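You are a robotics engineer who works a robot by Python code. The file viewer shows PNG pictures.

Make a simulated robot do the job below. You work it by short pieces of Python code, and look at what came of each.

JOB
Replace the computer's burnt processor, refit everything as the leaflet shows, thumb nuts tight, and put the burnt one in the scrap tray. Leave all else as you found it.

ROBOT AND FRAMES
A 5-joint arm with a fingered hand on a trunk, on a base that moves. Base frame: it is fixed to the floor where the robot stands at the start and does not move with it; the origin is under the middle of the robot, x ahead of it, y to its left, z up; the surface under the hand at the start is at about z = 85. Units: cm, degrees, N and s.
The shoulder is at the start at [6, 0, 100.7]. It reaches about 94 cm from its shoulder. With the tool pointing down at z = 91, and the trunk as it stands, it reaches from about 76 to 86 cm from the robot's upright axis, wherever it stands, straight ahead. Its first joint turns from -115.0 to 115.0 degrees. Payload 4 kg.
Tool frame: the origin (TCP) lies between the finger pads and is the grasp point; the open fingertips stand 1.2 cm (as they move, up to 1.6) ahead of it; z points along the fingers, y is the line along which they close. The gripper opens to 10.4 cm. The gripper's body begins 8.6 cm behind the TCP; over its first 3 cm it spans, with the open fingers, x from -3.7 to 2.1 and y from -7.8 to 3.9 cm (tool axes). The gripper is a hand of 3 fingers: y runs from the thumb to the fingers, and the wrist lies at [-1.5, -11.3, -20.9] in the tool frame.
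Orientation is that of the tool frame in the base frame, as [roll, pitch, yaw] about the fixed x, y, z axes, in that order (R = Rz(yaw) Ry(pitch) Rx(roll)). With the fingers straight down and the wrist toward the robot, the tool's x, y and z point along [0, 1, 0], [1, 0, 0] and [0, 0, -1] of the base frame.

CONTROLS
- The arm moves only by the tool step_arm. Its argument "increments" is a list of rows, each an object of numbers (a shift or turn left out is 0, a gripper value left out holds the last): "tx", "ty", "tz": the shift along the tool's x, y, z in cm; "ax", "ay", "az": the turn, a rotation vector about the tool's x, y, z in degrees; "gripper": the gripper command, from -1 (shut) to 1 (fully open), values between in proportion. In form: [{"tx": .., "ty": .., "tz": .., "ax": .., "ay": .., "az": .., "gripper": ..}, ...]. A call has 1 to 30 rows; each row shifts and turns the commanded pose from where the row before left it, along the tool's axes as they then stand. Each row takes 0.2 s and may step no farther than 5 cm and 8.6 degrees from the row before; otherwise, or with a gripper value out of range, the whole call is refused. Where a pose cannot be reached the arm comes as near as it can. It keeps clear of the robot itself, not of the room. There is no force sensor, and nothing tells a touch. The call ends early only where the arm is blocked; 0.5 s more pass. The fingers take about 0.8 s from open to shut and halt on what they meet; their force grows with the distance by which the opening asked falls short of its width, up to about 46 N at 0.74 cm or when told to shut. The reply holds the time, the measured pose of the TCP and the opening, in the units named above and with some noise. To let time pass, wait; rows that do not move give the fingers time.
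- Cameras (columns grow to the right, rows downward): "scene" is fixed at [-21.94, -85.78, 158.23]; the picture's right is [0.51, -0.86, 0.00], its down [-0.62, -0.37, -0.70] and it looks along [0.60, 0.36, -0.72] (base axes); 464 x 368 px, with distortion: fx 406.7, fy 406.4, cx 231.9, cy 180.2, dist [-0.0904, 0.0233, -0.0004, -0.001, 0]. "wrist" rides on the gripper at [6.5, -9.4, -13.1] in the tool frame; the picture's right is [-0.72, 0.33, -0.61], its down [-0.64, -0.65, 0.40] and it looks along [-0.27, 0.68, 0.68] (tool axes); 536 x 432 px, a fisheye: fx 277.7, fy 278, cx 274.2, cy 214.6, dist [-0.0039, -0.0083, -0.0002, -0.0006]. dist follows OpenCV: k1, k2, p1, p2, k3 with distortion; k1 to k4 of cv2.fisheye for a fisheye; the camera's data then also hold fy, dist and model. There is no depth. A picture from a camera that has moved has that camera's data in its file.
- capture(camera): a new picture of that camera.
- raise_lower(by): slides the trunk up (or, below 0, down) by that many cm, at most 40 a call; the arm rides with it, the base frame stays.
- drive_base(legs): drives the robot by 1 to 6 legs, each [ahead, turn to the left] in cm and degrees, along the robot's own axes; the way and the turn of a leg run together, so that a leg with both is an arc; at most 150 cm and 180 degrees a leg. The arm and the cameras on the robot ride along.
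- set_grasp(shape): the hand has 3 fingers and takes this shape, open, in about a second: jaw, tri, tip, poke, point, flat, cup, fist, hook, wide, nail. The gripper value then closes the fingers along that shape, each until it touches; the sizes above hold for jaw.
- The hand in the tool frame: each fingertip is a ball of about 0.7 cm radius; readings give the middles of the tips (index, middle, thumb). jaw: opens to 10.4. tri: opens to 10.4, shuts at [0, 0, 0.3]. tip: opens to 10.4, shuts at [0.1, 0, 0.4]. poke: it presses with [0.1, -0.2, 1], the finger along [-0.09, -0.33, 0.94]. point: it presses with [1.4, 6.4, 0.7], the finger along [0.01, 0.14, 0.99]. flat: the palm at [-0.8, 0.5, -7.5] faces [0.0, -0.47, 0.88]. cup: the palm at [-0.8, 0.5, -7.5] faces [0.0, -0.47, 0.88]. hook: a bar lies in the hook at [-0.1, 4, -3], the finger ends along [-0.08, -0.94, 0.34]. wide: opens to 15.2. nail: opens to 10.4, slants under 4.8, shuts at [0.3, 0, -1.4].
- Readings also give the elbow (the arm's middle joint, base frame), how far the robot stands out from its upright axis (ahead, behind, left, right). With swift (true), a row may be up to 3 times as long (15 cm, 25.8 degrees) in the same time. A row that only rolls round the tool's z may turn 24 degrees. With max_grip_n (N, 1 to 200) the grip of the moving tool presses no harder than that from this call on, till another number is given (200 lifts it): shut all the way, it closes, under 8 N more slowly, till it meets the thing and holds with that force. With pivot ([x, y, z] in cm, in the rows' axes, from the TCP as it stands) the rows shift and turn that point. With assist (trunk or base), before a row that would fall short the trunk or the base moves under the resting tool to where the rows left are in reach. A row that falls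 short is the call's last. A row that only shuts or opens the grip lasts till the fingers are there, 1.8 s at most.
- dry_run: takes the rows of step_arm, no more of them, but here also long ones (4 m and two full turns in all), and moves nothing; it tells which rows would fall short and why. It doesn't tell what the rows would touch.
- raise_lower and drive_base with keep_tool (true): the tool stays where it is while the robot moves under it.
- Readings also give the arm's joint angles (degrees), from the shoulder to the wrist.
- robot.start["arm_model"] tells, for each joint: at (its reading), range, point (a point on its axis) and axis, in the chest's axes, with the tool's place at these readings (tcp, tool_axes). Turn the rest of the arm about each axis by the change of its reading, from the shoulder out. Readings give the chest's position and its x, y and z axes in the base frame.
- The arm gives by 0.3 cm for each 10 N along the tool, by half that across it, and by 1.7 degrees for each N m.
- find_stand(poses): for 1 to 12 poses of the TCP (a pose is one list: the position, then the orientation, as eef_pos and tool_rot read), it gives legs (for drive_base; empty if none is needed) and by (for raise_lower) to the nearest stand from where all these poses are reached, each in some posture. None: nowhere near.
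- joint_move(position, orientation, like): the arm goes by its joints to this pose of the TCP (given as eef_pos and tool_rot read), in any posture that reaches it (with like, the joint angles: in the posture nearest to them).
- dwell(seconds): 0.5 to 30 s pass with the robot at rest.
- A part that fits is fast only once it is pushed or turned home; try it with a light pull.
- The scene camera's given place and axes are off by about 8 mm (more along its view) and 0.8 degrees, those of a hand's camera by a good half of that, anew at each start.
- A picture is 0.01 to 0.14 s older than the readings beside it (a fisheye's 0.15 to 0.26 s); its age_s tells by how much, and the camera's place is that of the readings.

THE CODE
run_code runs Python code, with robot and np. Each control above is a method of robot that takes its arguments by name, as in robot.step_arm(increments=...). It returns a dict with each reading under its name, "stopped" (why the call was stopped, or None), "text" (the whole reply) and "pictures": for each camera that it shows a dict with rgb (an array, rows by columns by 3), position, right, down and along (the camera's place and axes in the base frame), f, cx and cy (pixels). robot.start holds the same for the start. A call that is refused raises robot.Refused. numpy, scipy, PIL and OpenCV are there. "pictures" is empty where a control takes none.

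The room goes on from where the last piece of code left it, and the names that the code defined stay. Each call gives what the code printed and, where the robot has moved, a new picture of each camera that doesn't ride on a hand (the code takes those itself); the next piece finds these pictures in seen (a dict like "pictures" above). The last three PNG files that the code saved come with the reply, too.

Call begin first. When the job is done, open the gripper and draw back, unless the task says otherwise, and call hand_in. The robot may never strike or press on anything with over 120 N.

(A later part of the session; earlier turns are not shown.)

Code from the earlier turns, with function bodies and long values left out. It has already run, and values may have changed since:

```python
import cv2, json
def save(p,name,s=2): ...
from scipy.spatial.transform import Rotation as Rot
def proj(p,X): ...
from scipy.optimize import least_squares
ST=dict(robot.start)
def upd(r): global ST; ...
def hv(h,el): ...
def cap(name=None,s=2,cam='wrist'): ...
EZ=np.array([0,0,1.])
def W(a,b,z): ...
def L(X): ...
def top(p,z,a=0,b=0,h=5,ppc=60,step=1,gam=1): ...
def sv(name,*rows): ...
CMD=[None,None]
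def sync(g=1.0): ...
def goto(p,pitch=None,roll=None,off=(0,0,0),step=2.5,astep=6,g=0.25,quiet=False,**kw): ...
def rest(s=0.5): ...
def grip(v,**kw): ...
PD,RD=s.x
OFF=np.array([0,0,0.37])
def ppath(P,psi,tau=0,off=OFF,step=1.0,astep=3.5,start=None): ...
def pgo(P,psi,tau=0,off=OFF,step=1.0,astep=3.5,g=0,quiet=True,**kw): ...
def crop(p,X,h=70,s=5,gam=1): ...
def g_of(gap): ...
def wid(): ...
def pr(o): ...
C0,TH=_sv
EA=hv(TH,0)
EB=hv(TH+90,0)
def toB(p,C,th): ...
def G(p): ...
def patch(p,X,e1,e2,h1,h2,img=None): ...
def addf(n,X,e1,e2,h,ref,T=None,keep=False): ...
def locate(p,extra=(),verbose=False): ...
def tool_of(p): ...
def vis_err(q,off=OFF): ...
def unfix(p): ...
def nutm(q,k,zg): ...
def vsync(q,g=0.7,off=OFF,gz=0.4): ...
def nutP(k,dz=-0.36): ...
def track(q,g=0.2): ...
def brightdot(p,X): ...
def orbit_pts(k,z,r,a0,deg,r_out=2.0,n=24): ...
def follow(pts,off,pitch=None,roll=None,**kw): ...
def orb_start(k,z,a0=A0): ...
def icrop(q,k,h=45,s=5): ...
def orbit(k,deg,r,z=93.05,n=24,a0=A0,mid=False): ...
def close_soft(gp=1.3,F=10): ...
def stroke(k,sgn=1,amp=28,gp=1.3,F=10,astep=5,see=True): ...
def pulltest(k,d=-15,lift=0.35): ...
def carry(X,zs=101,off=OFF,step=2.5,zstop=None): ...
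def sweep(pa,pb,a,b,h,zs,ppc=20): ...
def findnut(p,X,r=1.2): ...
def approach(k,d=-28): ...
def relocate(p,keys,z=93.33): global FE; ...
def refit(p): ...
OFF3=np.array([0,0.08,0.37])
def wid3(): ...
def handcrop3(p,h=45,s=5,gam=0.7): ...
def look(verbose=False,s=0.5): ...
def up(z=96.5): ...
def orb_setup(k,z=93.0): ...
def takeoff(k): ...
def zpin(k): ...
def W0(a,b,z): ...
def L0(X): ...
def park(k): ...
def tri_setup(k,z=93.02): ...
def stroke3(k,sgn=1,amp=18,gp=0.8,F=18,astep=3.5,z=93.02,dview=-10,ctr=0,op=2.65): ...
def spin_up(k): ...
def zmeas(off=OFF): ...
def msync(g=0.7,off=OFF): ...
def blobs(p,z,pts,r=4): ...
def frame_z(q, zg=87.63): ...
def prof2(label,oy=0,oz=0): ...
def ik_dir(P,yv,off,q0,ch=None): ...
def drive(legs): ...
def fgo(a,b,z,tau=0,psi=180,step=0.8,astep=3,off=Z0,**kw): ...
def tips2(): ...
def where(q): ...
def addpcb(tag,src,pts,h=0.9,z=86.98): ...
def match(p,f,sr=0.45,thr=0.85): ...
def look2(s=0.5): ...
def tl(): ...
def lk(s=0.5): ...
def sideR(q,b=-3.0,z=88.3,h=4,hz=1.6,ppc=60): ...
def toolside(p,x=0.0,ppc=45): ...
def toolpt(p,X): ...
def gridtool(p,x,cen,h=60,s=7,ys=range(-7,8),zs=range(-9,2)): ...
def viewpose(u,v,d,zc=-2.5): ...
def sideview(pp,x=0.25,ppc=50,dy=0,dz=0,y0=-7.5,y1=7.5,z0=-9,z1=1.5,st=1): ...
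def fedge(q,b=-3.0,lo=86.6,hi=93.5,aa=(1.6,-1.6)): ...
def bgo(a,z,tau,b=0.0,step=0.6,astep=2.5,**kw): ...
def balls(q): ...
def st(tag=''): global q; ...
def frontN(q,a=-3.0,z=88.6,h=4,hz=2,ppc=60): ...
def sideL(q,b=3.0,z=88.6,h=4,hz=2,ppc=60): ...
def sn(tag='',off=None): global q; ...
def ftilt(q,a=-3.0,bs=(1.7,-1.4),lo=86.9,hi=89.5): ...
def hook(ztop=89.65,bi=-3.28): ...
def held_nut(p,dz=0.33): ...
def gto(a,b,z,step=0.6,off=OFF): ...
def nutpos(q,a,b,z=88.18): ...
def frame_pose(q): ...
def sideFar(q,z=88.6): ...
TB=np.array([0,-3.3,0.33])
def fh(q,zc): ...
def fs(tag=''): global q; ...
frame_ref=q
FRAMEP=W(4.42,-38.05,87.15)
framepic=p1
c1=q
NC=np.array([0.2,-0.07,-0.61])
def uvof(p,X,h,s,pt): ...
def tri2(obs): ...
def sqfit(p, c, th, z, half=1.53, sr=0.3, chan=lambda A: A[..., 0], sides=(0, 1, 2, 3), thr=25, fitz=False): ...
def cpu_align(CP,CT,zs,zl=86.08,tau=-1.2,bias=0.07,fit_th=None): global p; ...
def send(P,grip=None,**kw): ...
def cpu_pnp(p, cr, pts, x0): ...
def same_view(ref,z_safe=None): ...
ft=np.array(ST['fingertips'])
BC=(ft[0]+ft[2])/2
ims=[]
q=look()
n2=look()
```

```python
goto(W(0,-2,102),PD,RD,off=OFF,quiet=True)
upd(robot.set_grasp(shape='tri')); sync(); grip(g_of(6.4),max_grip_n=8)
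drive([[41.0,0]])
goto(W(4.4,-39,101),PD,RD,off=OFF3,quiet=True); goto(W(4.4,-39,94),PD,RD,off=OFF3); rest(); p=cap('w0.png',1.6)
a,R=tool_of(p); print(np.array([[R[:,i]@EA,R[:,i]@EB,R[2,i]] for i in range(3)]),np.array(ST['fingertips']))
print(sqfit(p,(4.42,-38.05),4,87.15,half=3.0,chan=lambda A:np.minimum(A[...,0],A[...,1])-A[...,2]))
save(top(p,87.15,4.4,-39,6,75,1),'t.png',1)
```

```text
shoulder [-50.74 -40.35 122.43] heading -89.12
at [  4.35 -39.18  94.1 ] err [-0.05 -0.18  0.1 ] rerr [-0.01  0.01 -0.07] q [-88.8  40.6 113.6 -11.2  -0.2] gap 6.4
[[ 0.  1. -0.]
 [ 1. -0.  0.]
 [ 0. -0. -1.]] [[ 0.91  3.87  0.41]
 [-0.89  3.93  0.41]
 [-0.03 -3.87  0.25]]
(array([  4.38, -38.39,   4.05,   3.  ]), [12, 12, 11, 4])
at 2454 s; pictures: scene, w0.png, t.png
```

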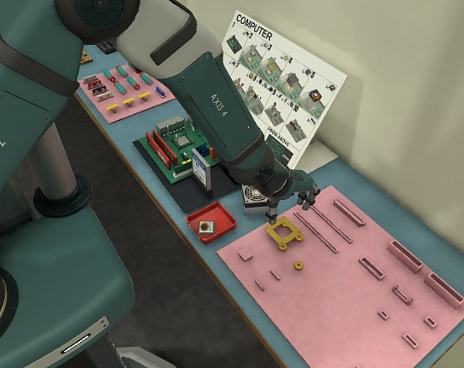

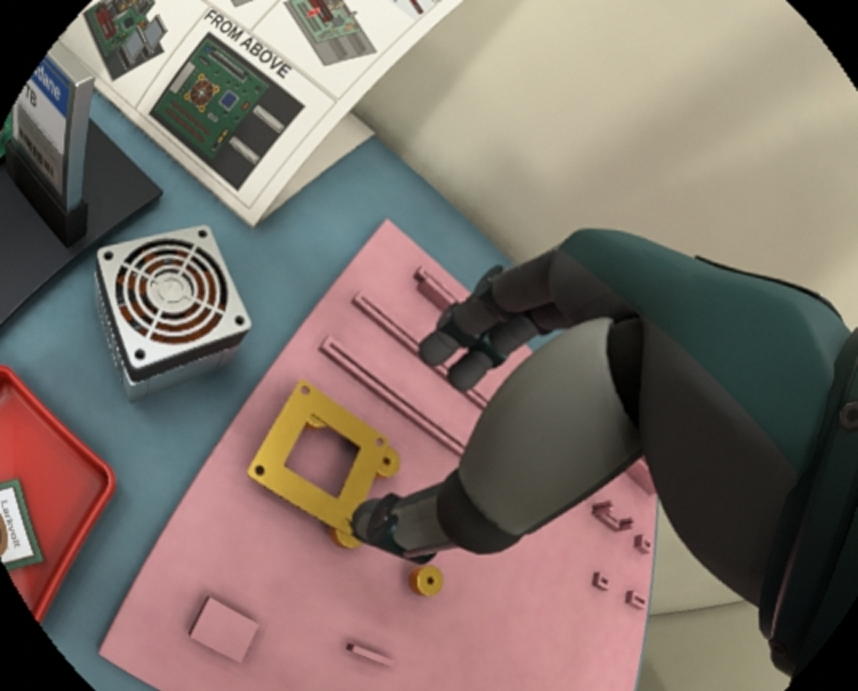

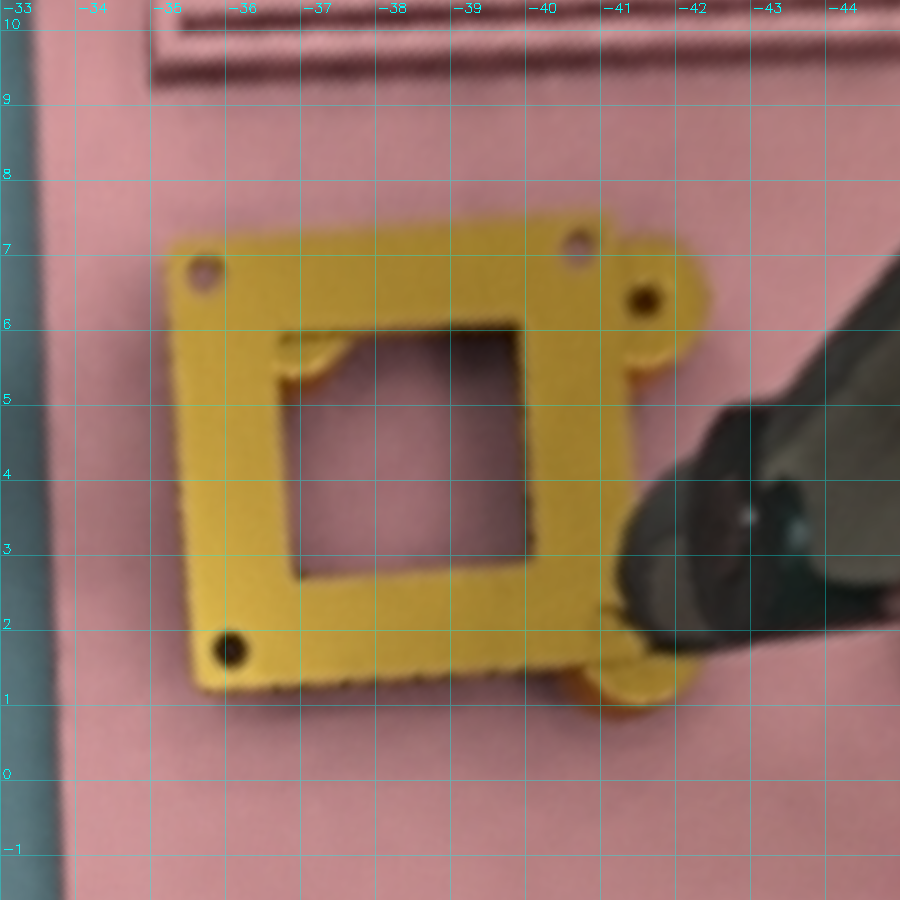

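```python
YC=lambda A:np.minimum(A[...,0],A[...,1])-A[...,2]
drive([[3.6,0]])
FP=np.array([4.38,-38.39]); FT=4.05
def hand_over(FP,FT,z,db=-0.45,da=0.0): return W(*FP,z)+hv(TH+FT+90,0)*db+hv(TH+FT,0)*da
grip(g_of(6.7))
pgo(hand_over(FP,FT,93),FT,-1.1,off=OFF3); rest(); p=cap(); r,n=sqfit(p,FP,FT,87.15,half=3.0,chan=YC); print(r,n); FP=r[:2]; FT=r[2]
for z,st_ in [(90,1.0),(88.3,0.6)]:
    pgo(hand_over(FP,FT,z),FT,-1.1,off=OFF3,step=st_); rest(); p=cap(); r,n=sqfit(p,FP,FT,87.15,half=3.0,chan=YC); a,R=tool_of(p); X=L(a+R@OFF3); e=X-L(hand_over(r[:2],FT,z)); print(z,r,n,e,balls(p))
    CMD[0]=CMD[0]+0.8*(EA*e[0]+EB*e[1])+EZ*0.4*e[2]
save(p,'w0.png',1.6); print(np.array([[R[:,i]@EA,R[:,i]@EB,R[2,i]] for i in range(3)]))
```

```text
shoulder [-50.74 -43.9  122.49] heading -89.13
[  4.23 -38.29   3.82   3.  ] [12, 12, 11, 4]
90 [  4.28 -38.44   3.96   3.  ] [12, 12, 8, 3] [-0.17  0.11  0.16] (array([  7.97, -37.63,  90.2 ]), array([ -0.03, -39.09,  90.14]))
88.3 [  4.29 -38.34   3.98   3.  ] [12, 12, 8, 2] [-0.01  0.04  0.  ] (array([  8.15, -37.6 ,  88.34]), array([  0.15, -39.06,  88.29]))
[[-0.07  1.   -0.  ]
 [ 1.    0.07  0.02]
 [ 0.02 -0.   -1.  ]]
at 2461 s; pictures: scene, w0.png
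```

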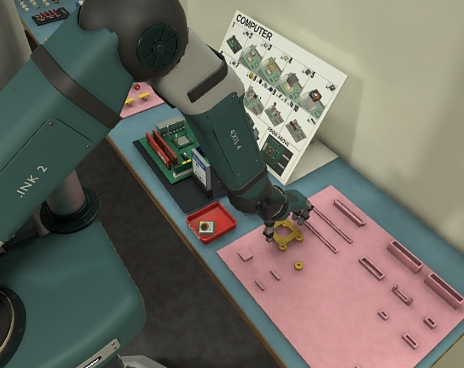

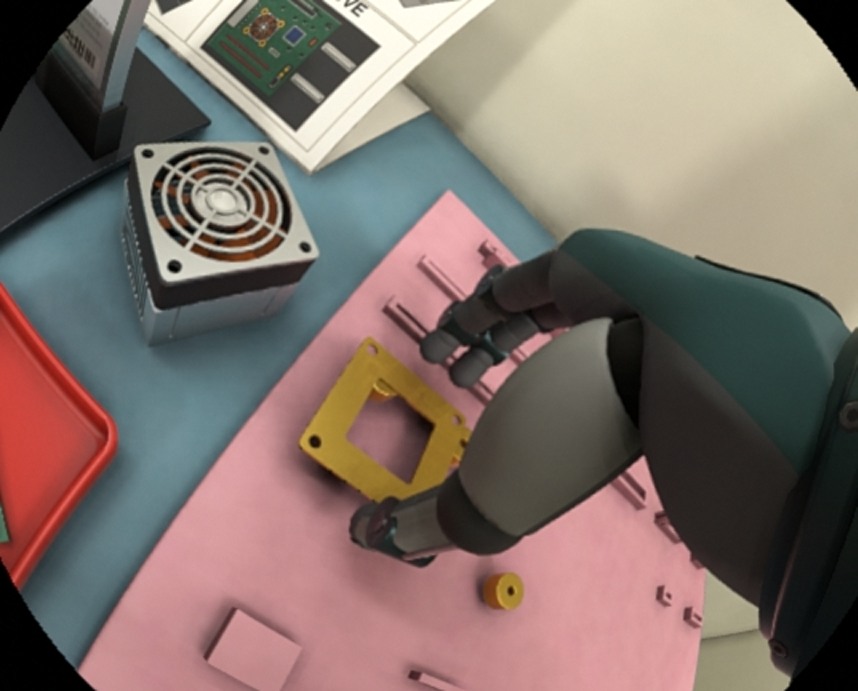

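```python
FP=np.array([4.29,-38.36]); FT=3.98
grip(g_of(6.35))
pgo(hand_over(FP,FT,87.3),FT,-1.1,off=OFF3,step=0.3); pgo(hand_over(FP,FT,86.6),FT,-1.1,off=OFF3,step=0.2); rest(); p=cap(); a,R=tool_of(p); print(L(a+R@OFF3),balls(p),wid3(),sqfit(p,FP,FT,87.15,half=3.0,chan=YC))
ims=[crop(p,a,90,3)[0]]
grip(g_of(5.6),max_grip_n=8); rest(); p=cap(); a,R=tool_of(p); print(L(a+R@OFF3),balls(p),wid3()); ims.append(crop(p,a,90,3)[0])
sv('c.png',ims)
```

```text
[  4.34 -38.89  86.57] (array([  8.1 , -37.74,  86.69]), array([  0.31, -39.19,  86.64])) 6.46 (array([  4.24, -38.28,   3.98,   3.  ]), [12, 12, 8, 0])
[  4.34 -38.89  86.56] (array([  7.41, -37.77,  86.64]), array([  1.21, -39.13,  86.52])) 4.73
at 2466 s; pictures: scene, c.png
```

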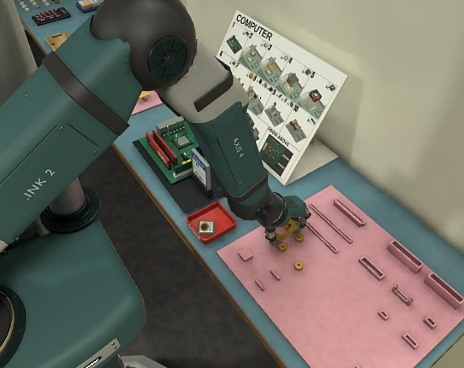

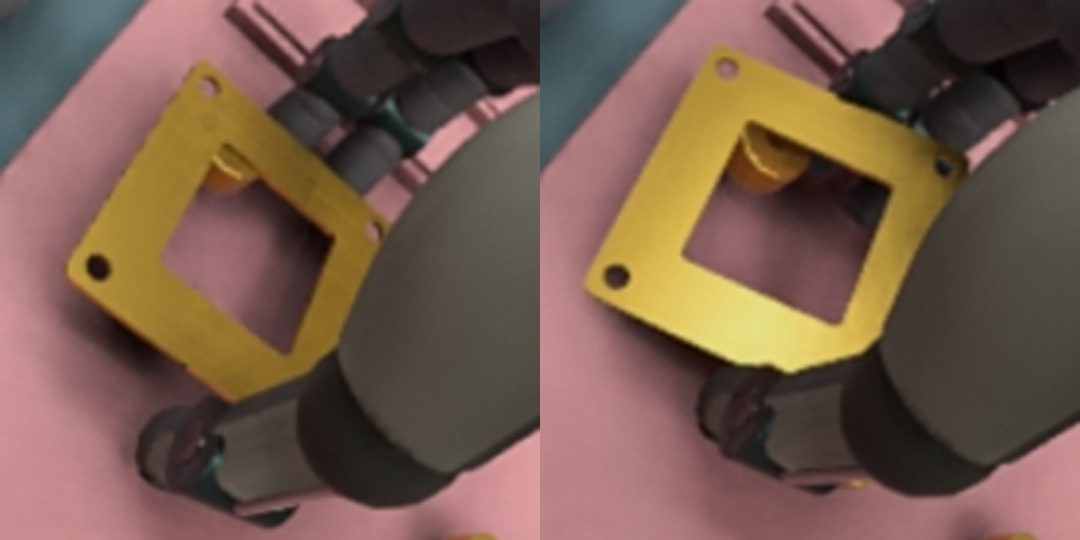

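```python
print(ST['finger_gap'],np.array(ST['fingertips']))
cr=crop(p,a,90,5); save(cr[0],'c.png',1); print(cr[1])
```

```text
4.77 [[ 0.92  3.22  0.33]
 [-0.86  2.92  0.49]
 [-0.03 -3.06  0.36]]
(np.int64(174), np.int64(177), 5)
at 2466 s; pictures: c.png
```

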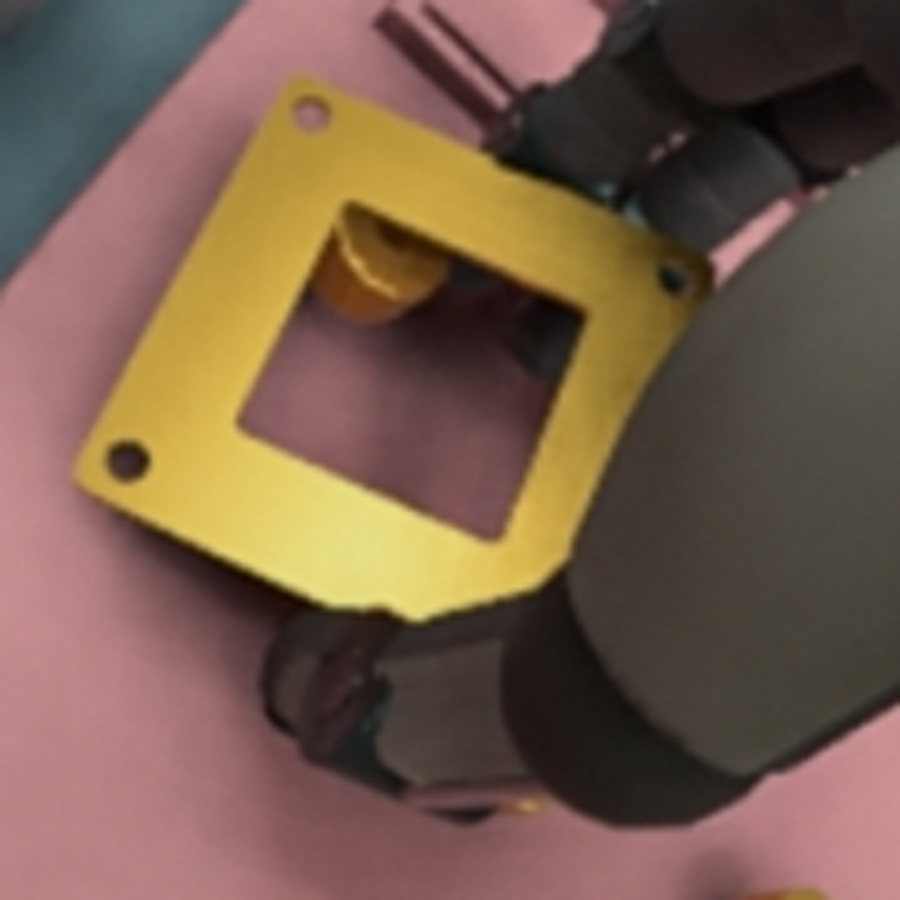

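```python
wn=1.6
pts=[((2.5,2.5,0),(311,112)),((-2.5,2.5,0),(128,460)),((2.5,-2.5,0),(674,279)),((wn,wn,0),(347,200)),((-wn,wn,0),(236,428)),((wn,-wn,0),(587,309)),((-wn,-wn,0),(500,545))]
print(cpu_pnp(p,cr,pts,[4.3,-38.4,88,0,0,4])); print(L(a+R@OFF3),[np.round(L(a+R@t),2) for t in np.array(ST['fingertips'])])
```

```text
(array([  4.36, -37.77,  87.58, -21.75, -10.29,  10.91]), array([-0.1,  0.1, -0. ,  0.3, -0. ,  0.1,  0.1, -0.1,  0. , -0.3,  0.1,  0.1, -0.1, -0.1]))
[  4.34 -38.89  86.56] [array([  7.41, -37.77,  86.64]), array([  7.23, -39.56,  86.49]), array([  1.21, -39.13,  86.52])]
at 2466 s; pictures: none, as the robot has not moved
```

```python
def holes_px(p,x,r=5):
    B=np.array([EA,EB,EZ]).T; Rr=Rot.from_euler('xyz',x[3:],degrees=True).as_matrix()
    return W(*x[:3]),Rr,B
X=CMD[0]+CMD[1]@OFF3
pgo(X+EZ*0.55,FT,-1.1,off=OFF3,step=0.15); rest(); p=cap(); a,R=tool_of(p); print(L(a+R@OFF3),wid3(),np.array(ST['fingertips'])[:,1]); ims=[crop(p,a,90,3)[0]]
pgo(X+EZ*0.55-EB*0.95,FT,-1.1,off=OFF3,step=0.15); rest(); p=cap(); a,R=tool_of(p); print(L(a+R@OFF3),wid3(),np.array(ST['fingertips'])[:,1]); ims.append(crop(p,a,90,3)[0])
sv('c.png',ims); save(top(p,86.9,4.4,-39,6,75,1),'t.png',1)
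```

```text
[  4.43 -38.99  87.17] 4.9 [ 3.22  3.07 -3.16]
[  4.32 -40.    87.1 ] 5.1 [ 3.22  3.07 -3.35]
at 2470 s; pictures: scene, c.png, t.png
```

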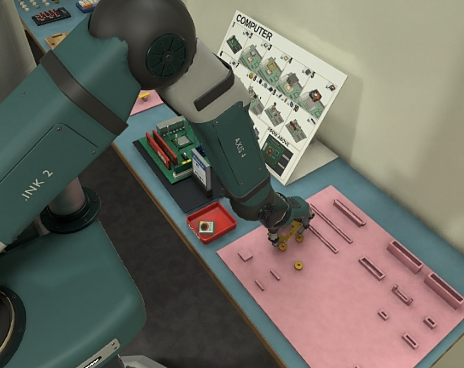

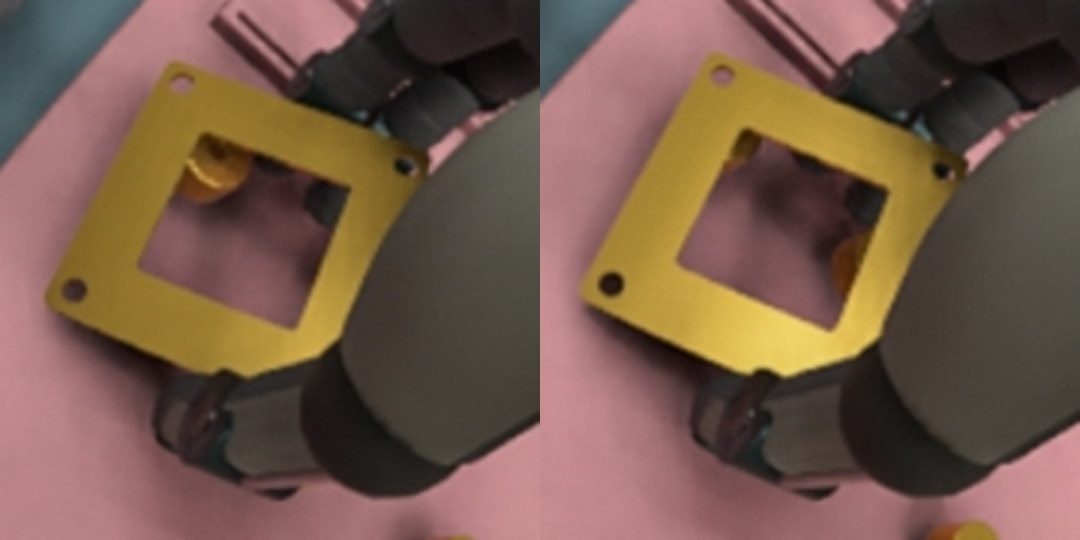

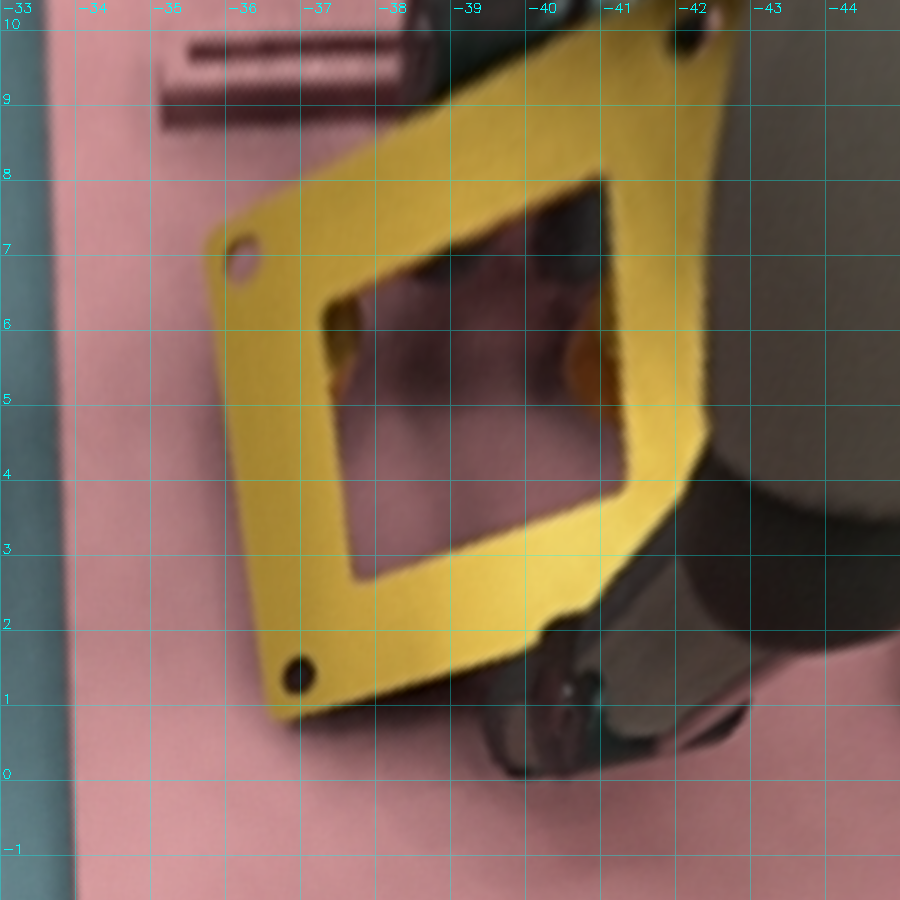

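```python
ims=[]
for gp in [5.92,6.25,6.7]:
    grip(g_of(gp)); rest(); p=cap(); a,R=tool_of(p); print(gp,L(a+R@OFF3),wid3(),np.array(ST['fingertips'])[:,1]); ims.append(crop(p,a,90,2.4)[0])
sv('c.png',ims); save(top(p,87.15,4.4,-39,6,75,1),'t.png',1)
```

```text
5.92 [  4.32 -39.99  87.11] 6.1 [ 3.69  3.63 -3.84]
6.25 [  4.32 -39.99  87.11] 6.39 [ 3.79  3.91 -3.94]
6.7 [  4.32 -39.99  87.11] 6.71 [ 4.16  3.96 -4.05]
at 2474 s; pictures: scene, c.png, t.png
```

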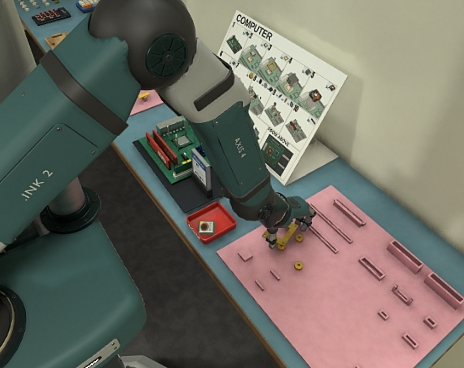

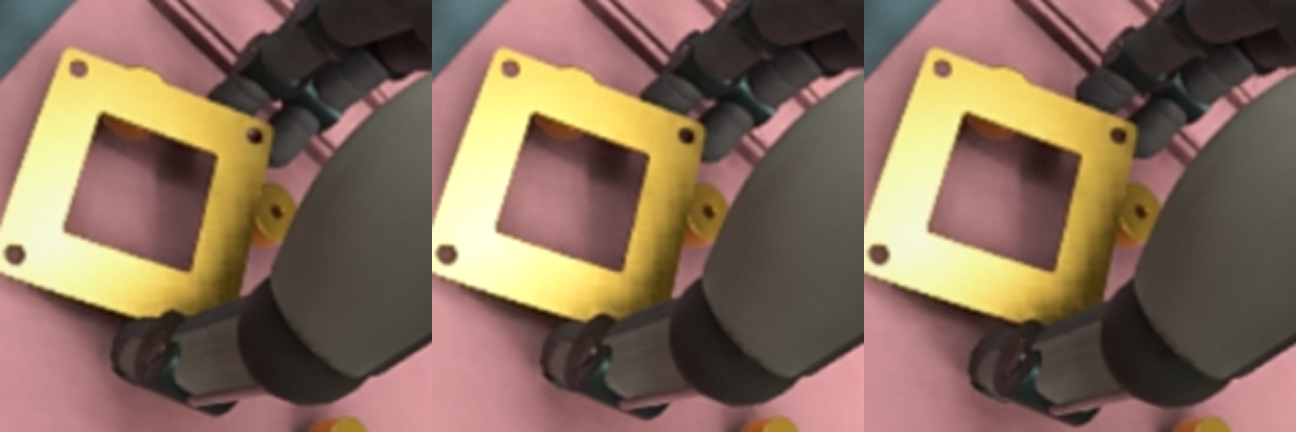

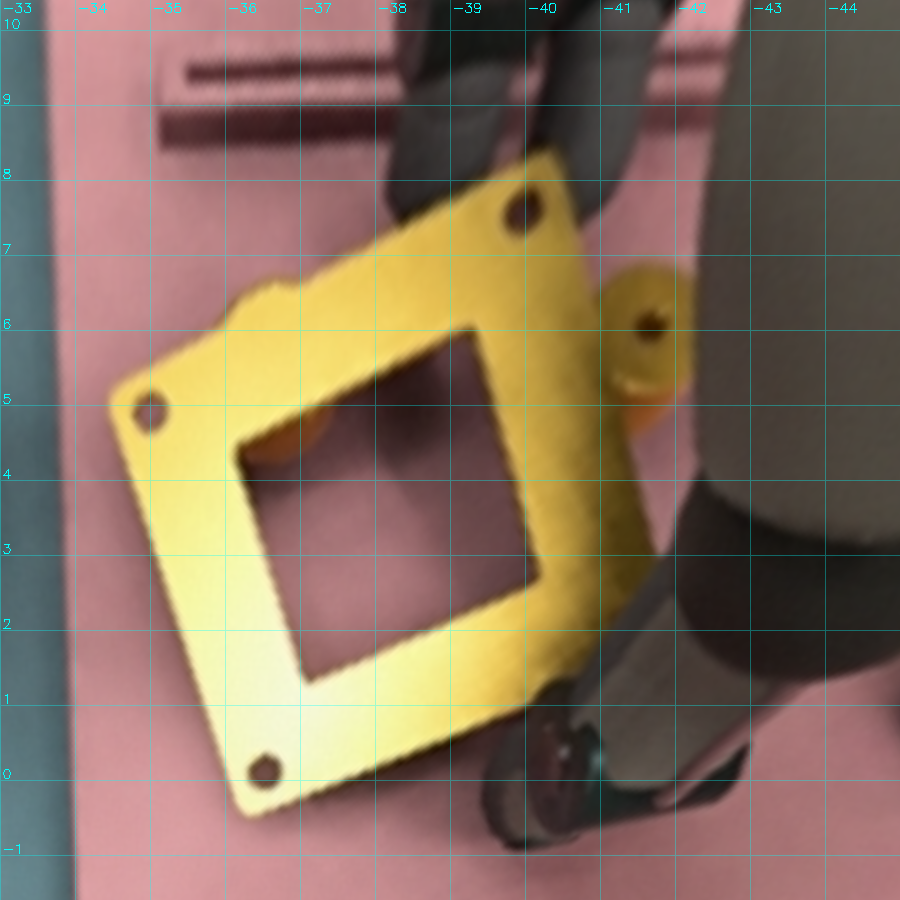

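```python
grip(g_of(7.6)); X=CMD[0]+CMD[1]@OFF3
pgo(X+EZ*2,FT,-1.1,off=OFF3,step=0.4); pgo(W(6,-42,94),FT,-1.1,off=OFF3,step=1.2); rest(); p=cap('w0.png',1.6)
cr=crop(p,W(3.5,-38,86.8),70,6.5); save(cr[0],'c.png',1); print(cr[1])
save(top(p,86.9,4.4,-39,6,75,1),'t.png',1)
```

```text
(np.int64(80), np.int64(210), 6.5)
at 2479 s; pictures: scene, w0.png, c.png, t.png
```

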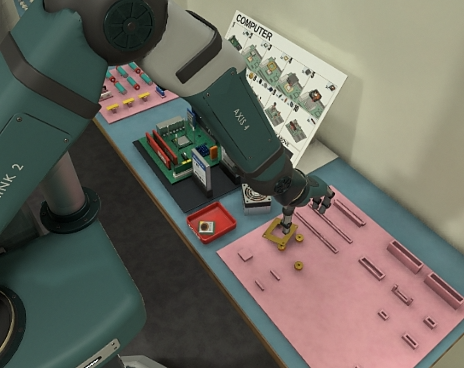

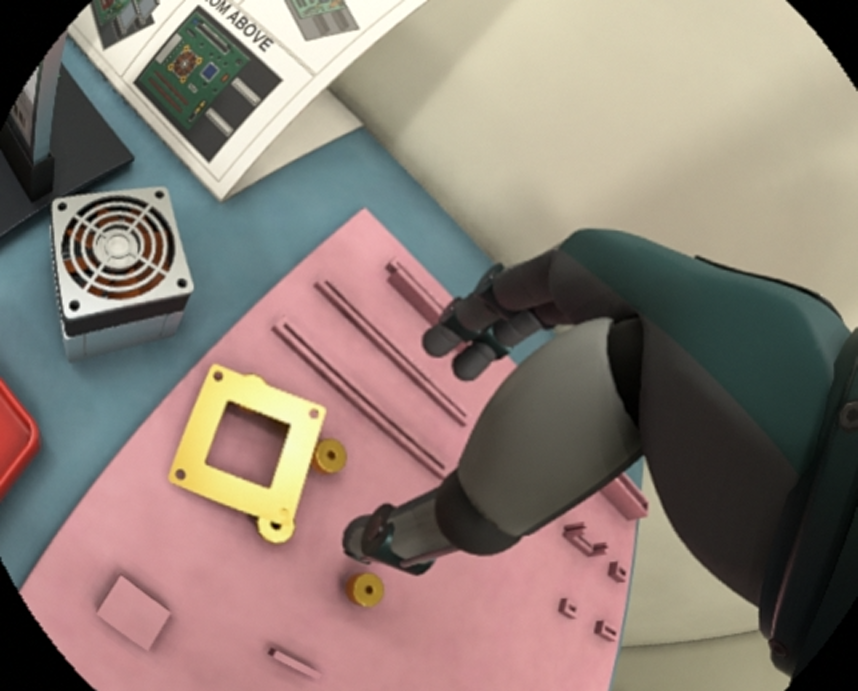

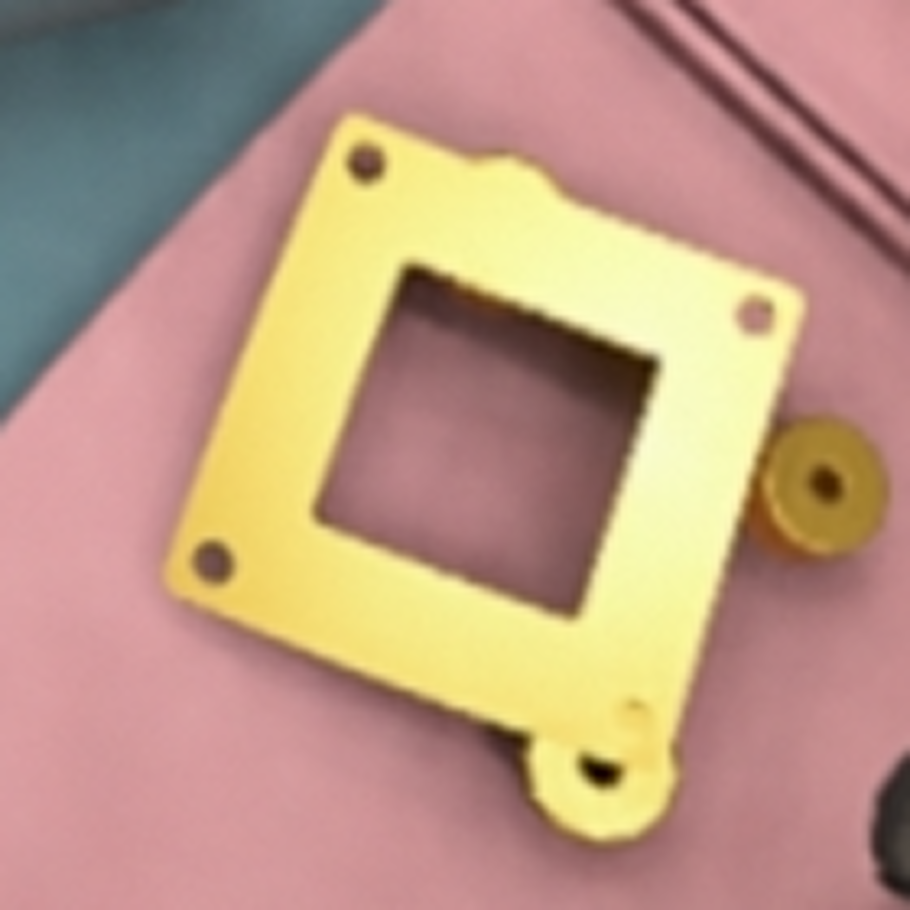

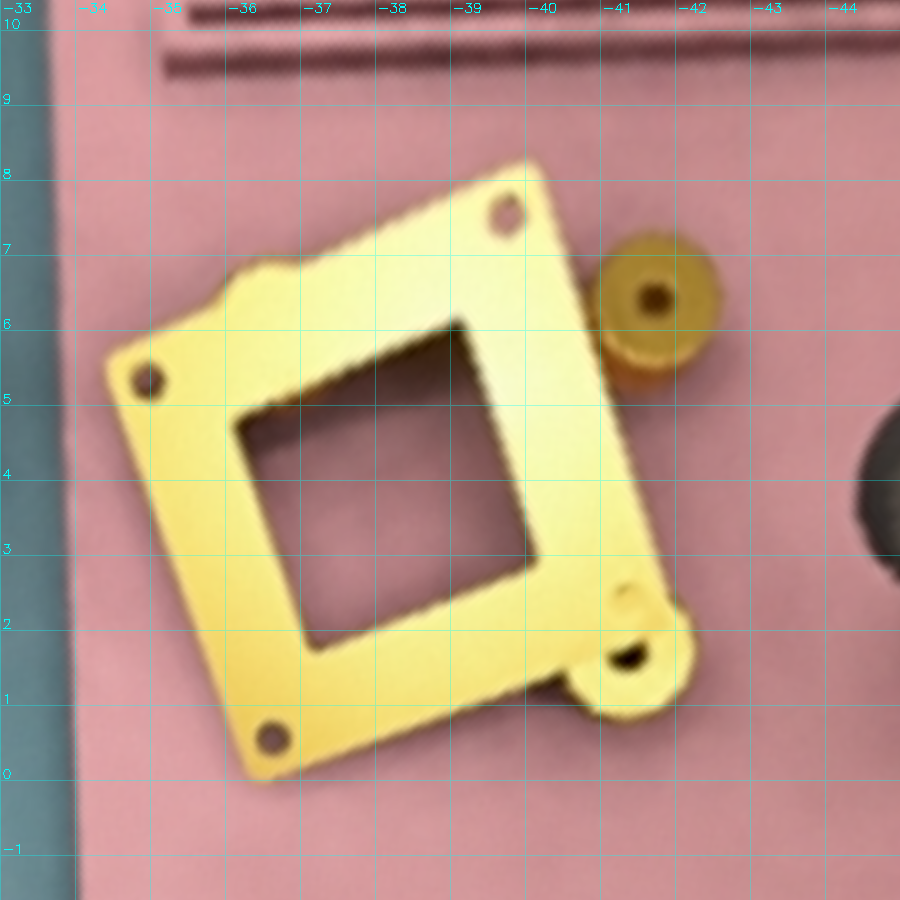

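```python
pts=[((2.5,2.5,0),(366,162)),((-2.5,2.5,0),(213,562)),((2.5,-2.5,0),(756,315)),((-2.5,-2.5,0),(633,717)),((wn,wn,0),(407,261)),((-wn,wn,0),(314,519)),((wn,-wn,0),(662,357)),((-wn,-wn,0),(580,621))]
print(cpu_pnp(p,cr,pts,[4.3,-38.4,87,0,0,20]))
pA=p
pgo(W(0,-47,91),FT,-1.1,off=OFF3,step=1.5); rest(); p=cap('w0.png',1.6); pB=p
cr=crop(p,W(3.9,-38.2,86.8),70,6.5); save(cr[0],'c.png',1); print(cr[1])
```

```text
(array([  3.82, -38.12,  87.03, -14.8 ,  -7.93,  20.34]), array([-0. ,  0.1,  0.2,  0.1, -0. , -0. ,  0.1,  0.4,  0. , -0.2, -0.1, -0.2, -0.1,  0.2, -0.1, -0.4]))
(np.int64(100), np.int64(92), 6.5)
at 2481 s; pictures: scene, w0.png, c.png
```

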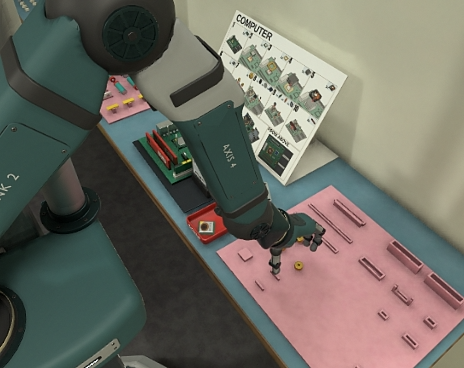

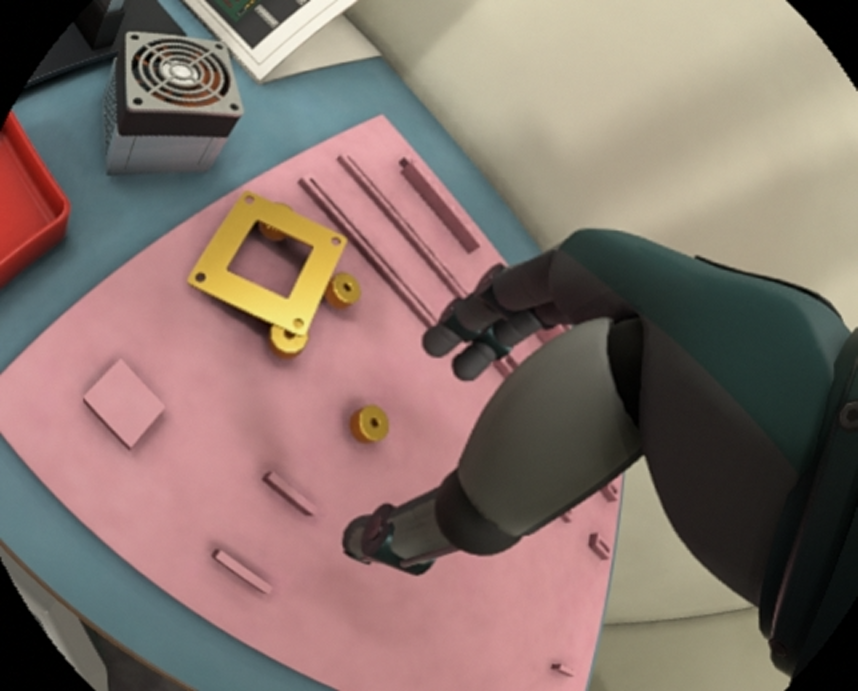

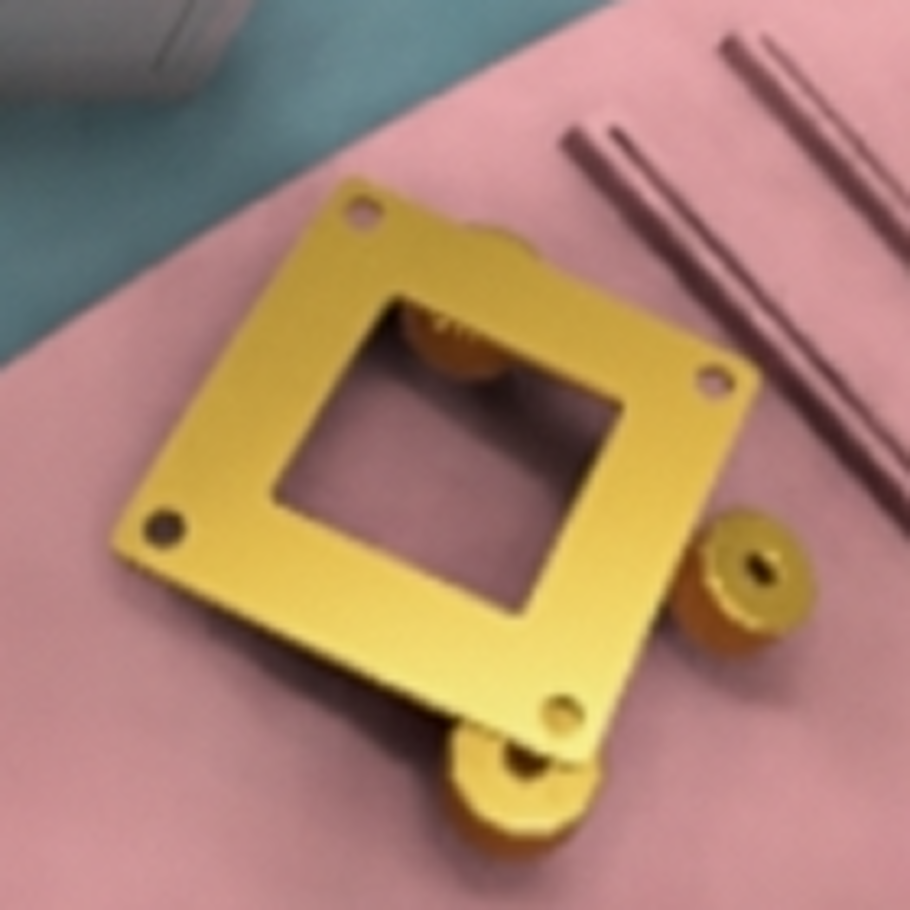

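```python
pts=[((2.5,2.5,0),(363,209)),((-2.5,2.5,0),(164,528)),((2.5,-2.5,0),(714,381)),((-2.5,-2.5,0),(562,715)),((wn,wn,0),(396,294)),((-wn,wn,0),(271,496)),((wn,-wn,0),(626,403)),((-wn,-wn,0),(521,617))]
FX,res=cpu_pnp(pB,cr,pts,[3.8,-38.1,87,-14,-8,20]); print(FX,res)
def fpose(x):
    B=np.array([EA,EB,EZ]).T; return W(*x[:3]),B@Rot.from_euler('xyz',x[3:],degrees=True).as_matrix()
def fpt(x,m): o,Rf=fpose(x); return o+Rf@np.array(m,float)
def Rboard(R): return np.array([[R[:,i]@EA,R[:,i]@EB,R[2,i]] for i in range(3)])
def lean(R): return round(float(np.degrees(np.arcsin(R[2,0]))),1)
FX=np.array([3.82,-38.12,87.03,-14.8,-7.93,20.34])
P=ppath(fpt(FX,(-2.3,0,3)),20.3,-9.1,off=NC); print(Rboard(P[-1][1]),lean(P[-1][1])); print(Rboard(fpose(FX)[1]))
pgo(W(0,-44,99),FT,-1.1,off=OFF3,step=2)
upd(robot.set_grasp(shape='nail')); sync(); grip(g_of(2.4),max_grip_n=8); print(np.array(ST['fingertips']))
```

```text
[  3.75 -38.07  87.02 -14.38  -8.56  20.42] [ 0.2  0.2  0.2 -0.   0.3  0.1  0.1  0.1 -0.4 -0.4 -0.   0.1 -0.2  0.1 -0.1 -0.2]
[[-0.3   0.92 -0.24]
 [ 0.93  0.34  0.16]
 [ 0.23 -0.17 -0.96]] -13.6
[[ 0.93  0.34  0.14]
 [-0.3   0.92 -0.25]
 [-0.21  0.19  0.96]]
[[ 0.21  1.88 -1.4 ]
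 [-0.97 -0.3  -4.85]
 [ 0.22 -2.01 -1.54]]
at 2485 s; pictures: scene
```

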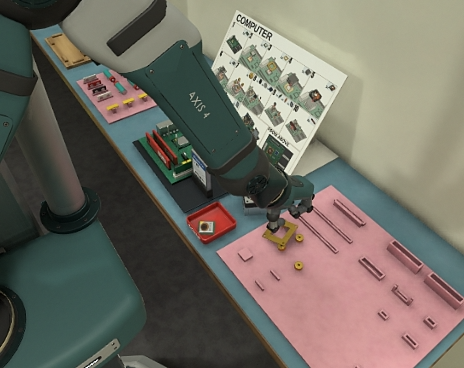

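```python
from scipy.ndimage import map_coordinates
def fmodel():
    M=[];N=[]
    for k in range(4):
        c,s=np.cos(k*np.pi/2),np.sin(k*np.pi/2); n=np.array([c,s,0]); t=np.array([-s,c,0])
        for u in np.linspace(-2.6,2.6,14): M.append(n*3+t*u); N.append(n)
        for u in np.linspace(-1.3,1.3,8): M.append(n*1.6+t*u); N.append(-n)
        for u in np.arange(8)*np.pi/4:
            d=np.array([np.cos(u),np.sin(u),0]); M.append(n*2.5+t*2.5+0.25*d); N.append(-d)
    return np.array(M),np.array(N)
FM,FN=fmodel()
def ffit(p,x0,srs=(6,3,2),thr=22,show=None,prior=(1,1,1,20,20,20)):
    Y=YC(p['rgb'].astype(float)); Y=cv2.GaussianBlur(Y,(0,0),0.6); x=np.array(x0,float); x0=x.copy()
    hole=np.linalg.norm(np.abs(FM[:,:2])-2.5,axis=1)<0.3
    for sr in srs:
        o,Rf=fpose(x); P=o+FM@Rf.T; Nn=FN@Rf.T
        vis=np.einsum('ij,ij->i',p['position']-P,Nn)>0; M=FM.copy(); M[vis,2]=-0.14
        P=o+M@Rf.T; U=proj(p,P); T=proj(p,P+0.05*np.cross(Rf[:,2],Nn))-U; T/=np.linalg.norm(T,axis=1)[:,None]; D=np.c_[T[:,1],-T[:,0]]
        D*=np.sign(np.einsum('ij,ij->i',proj(p,P+0.05*Nn)-U,D))[:,None]
        ss=np.arange(-sr-1.5,sr+1.51,0.25); S=U[:,None]+ss[None,:,None]*D[:,None]
        V=map_coordinates(Y,[S[...,1],S[...,0]],order=1,mode='nearest'); g=V[:,:-8]-V[:,8:]; sm=ss[4:-4]
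        i=g.argmax(1); k=np.arange(len(i)); ok=(g[k,i]>thr)&(i>0)&(i<len(sm)-1)&(V[k,i]>28)
        if sr>3: ok&=~hole
        ii=np.clip(i,1,len(sm)-2); d=sm[ii]+0.25*0.5*(g[k,ii-1]-g[k,ii+1])/(g[k,ii-1]-2*g[k,ii]+g[k,ii+1]-1e-9); O=U+d[:,None]*D
        def f(z):
            o,Rf=fpose(z[:6]); return np.r_[(np.einsum('ij,ij->i',proj(p,o+M[ok]@Rf.T)-O[ok],D[ok])+z[6])/0.3,(z[:6]-x0)/prior,z[6]/0.3]
        r=least_squares(f,np.r_[x,0],loss='cauchy',f_scale=1.0); x=r.x[:6]
    e=np.abs(r.fun[:ok.sum()])*0.3
    if show:
        cr=crop(p,fpose(x)[0],80,5,0.8); o,Rf=fpose(x); im=cr[0]
        for uv in proj(p,o+M@Rf.T): cv2.circle(im,(int((uv[0]-cr[1][0]+.5)*5),int((uv[1]-cr[1][1]+.5)*5)),1,(255,0,0),-1)
        for uv in O[ok][e<0.6]: cv2.circle(im,(int((uv[0]-cr[1][0]+.5)*5),int((uv[1]-cr[1][1]+.5)*5)),1,(0,0,255),-1)
        save(im,show,1)
    return np.round(x,2),int((e<0.6).sum())
print(ffit(pA,FX),ffit(pB,FX))
def inframe(x,X): o,Rf=fpose(x); return Rf.T@(X-o)
pgo(fpt(FX,(-2.3,0,6)),20.3,-9.2,off=NC,step=1.5); rest(); p=cap('w0.png',1.6); FX2,n=ffit(p,FX,show='c.png'); a,R=tool_of(p); print(FX2,n,inframe(FX2,a+R@NC))
```

```text
(array([  3.77, -38.11,  87.05, -16.13, -10.1 ,  20.39]), 95) (array([  3.65, -38.07,  87.13, -15.69,  -8.08,  20.03]), 99)
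[  3.57 -38.01  87.15 -15.17  -7.98  19.9 ] 87 [-2.04 -0.16  5.88]
at 2488 s; pictures: scene, w0.png, c.png
```

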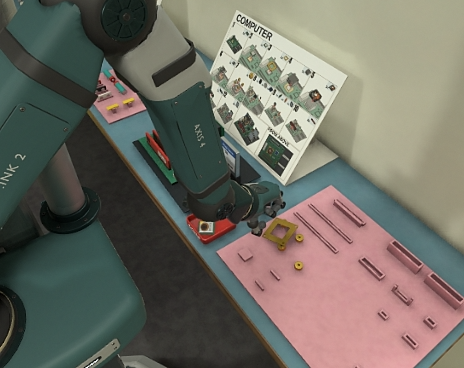

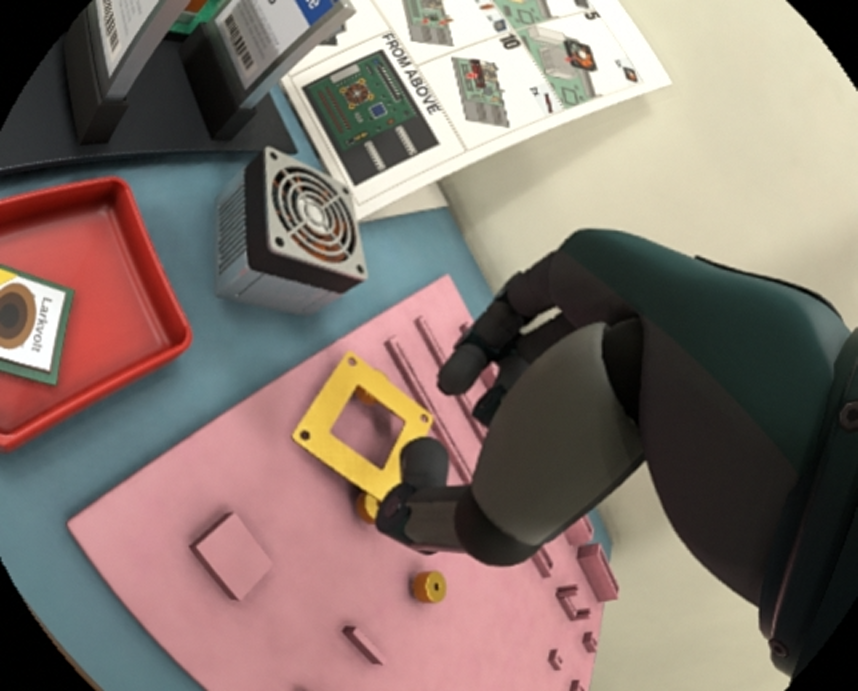

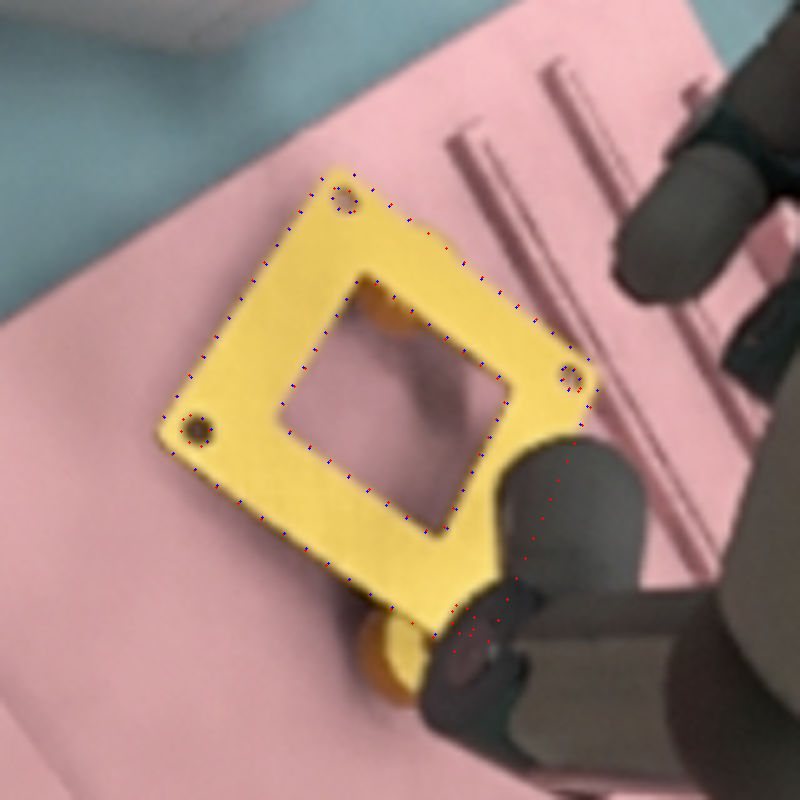

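```python
def falign(FX,m,hs,psi,tau,show=None,zfix=None):
    global p
    for hh,st_ in hs:
        tg=np.array([m[0],m[1],hh]); pgo(fpt(FX,tg),psi,tau,off=NC,step=st_); rest(); p=cap(); x0=FX.copy()
        F2,n=ffit(p,x0,show=show,prior=(1,1,0.05,3,3,20)); a,R=tool_of(p); X=a+R@NC; e=inframe(F2,X)-tg
        print(hh,F2,n,'err',e,'z',round(X[2],2),balls(p))
        if hh>0.2: CMD[0]=CMD[0]+fpose(F2)[1]@(e*[0.8,0.8,0.4])
FX=np.array([3.68,-38.07,87.08,-15.2,-8.2,20.1])
falign(FX,(-2.3,0),[(2.5,1.0),(0.9,0.5),(0.35,0.25)],20.1,-9.4,show='c.png')
```

```text
2.5 [  3.58 -38.    87.23 -15.25  -8.3   19.95] 73 err [0.27 0.01 0.16] z 89.47 (array([  2.7 , -37.23,  90.43]), array([ -0.91, -38.63,  90.04]))
0.9 [  3.59 -38.03  87.13 -15.25  -8.17  19.89] 70 err [-0.04  0.09  0.17] z 87.79 (array([  2.75, -37.61,  88.75]), array([ -0.87, -39.  ,  88.36]))
0.35 [  3.56 -38.05  87.25 -14.89  -7.97  20.01] 73 err [ 0.08 -0.07  0.09] z 87.38 (array([  3.02, -37.86,  88.34]), array([ -0.6 , -39.26,  87.93]))
at 2493 s; pictures: scene, c.png
```

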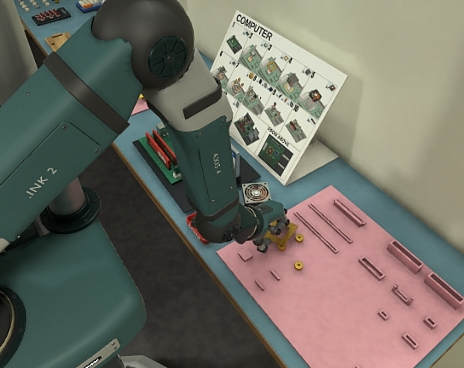

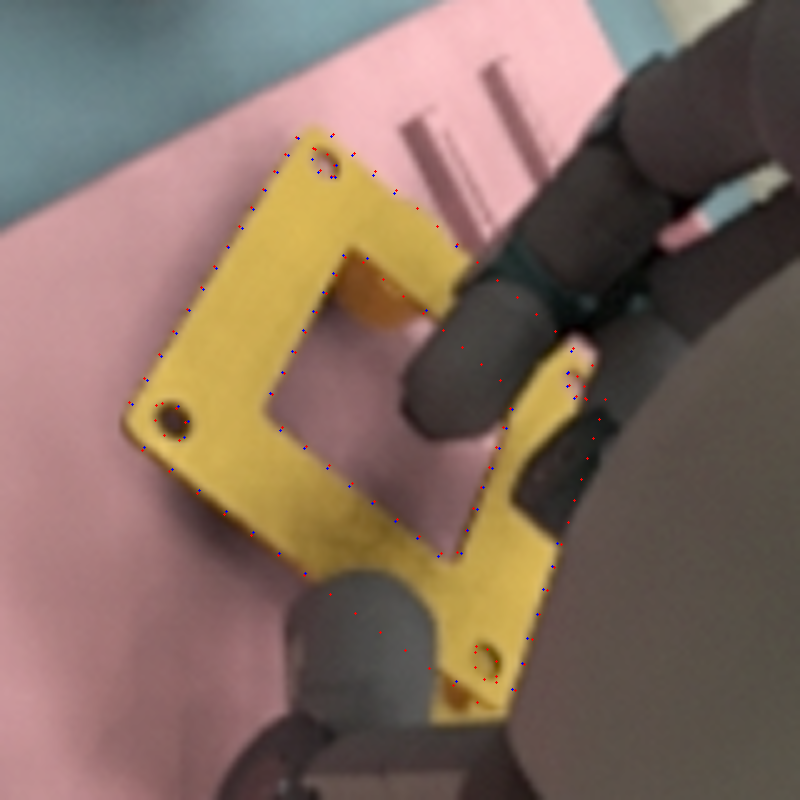

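```python
falign(FX,(-2.3,-0.03),[(-0.5,0.2)],20.1,-9.4); a,R=tool_of(p); ims=[crop(p,a,80,3)[0]]
grip(g_of(0.5),max_grip_n=8); rest(); p=cap(); a,R=tool_of(p); F2,n=ffit(p,FX); print(F2,n,inframe(F2,a+R@NC),wid(),np.array(ST['fingertips'])); ims.append(crop(p,a,80,3)[0])
sv('c.png',ims)
```

```text
-0.5 [  3.97 -38.11  86.95 -13.63  -8.52  20.29] 54 err [-0.3   0.16  0.15] z 86.2 (array([  3.19, -38.02,  87.16]), array([ -0.42, -39.42,  86.75]))
[  3.16 -38.13  87.07 -14.3   -7.1   20.85] 48 [-1.95 -0.02 -0.62] 0.94 [[ 0.29  1.03 -1.27]
 [-0.89 -0.23 -5.42]
 [ 0.37 -1.3  -1.5 ]]
at 2497 s; pictures: scene, c.png
```

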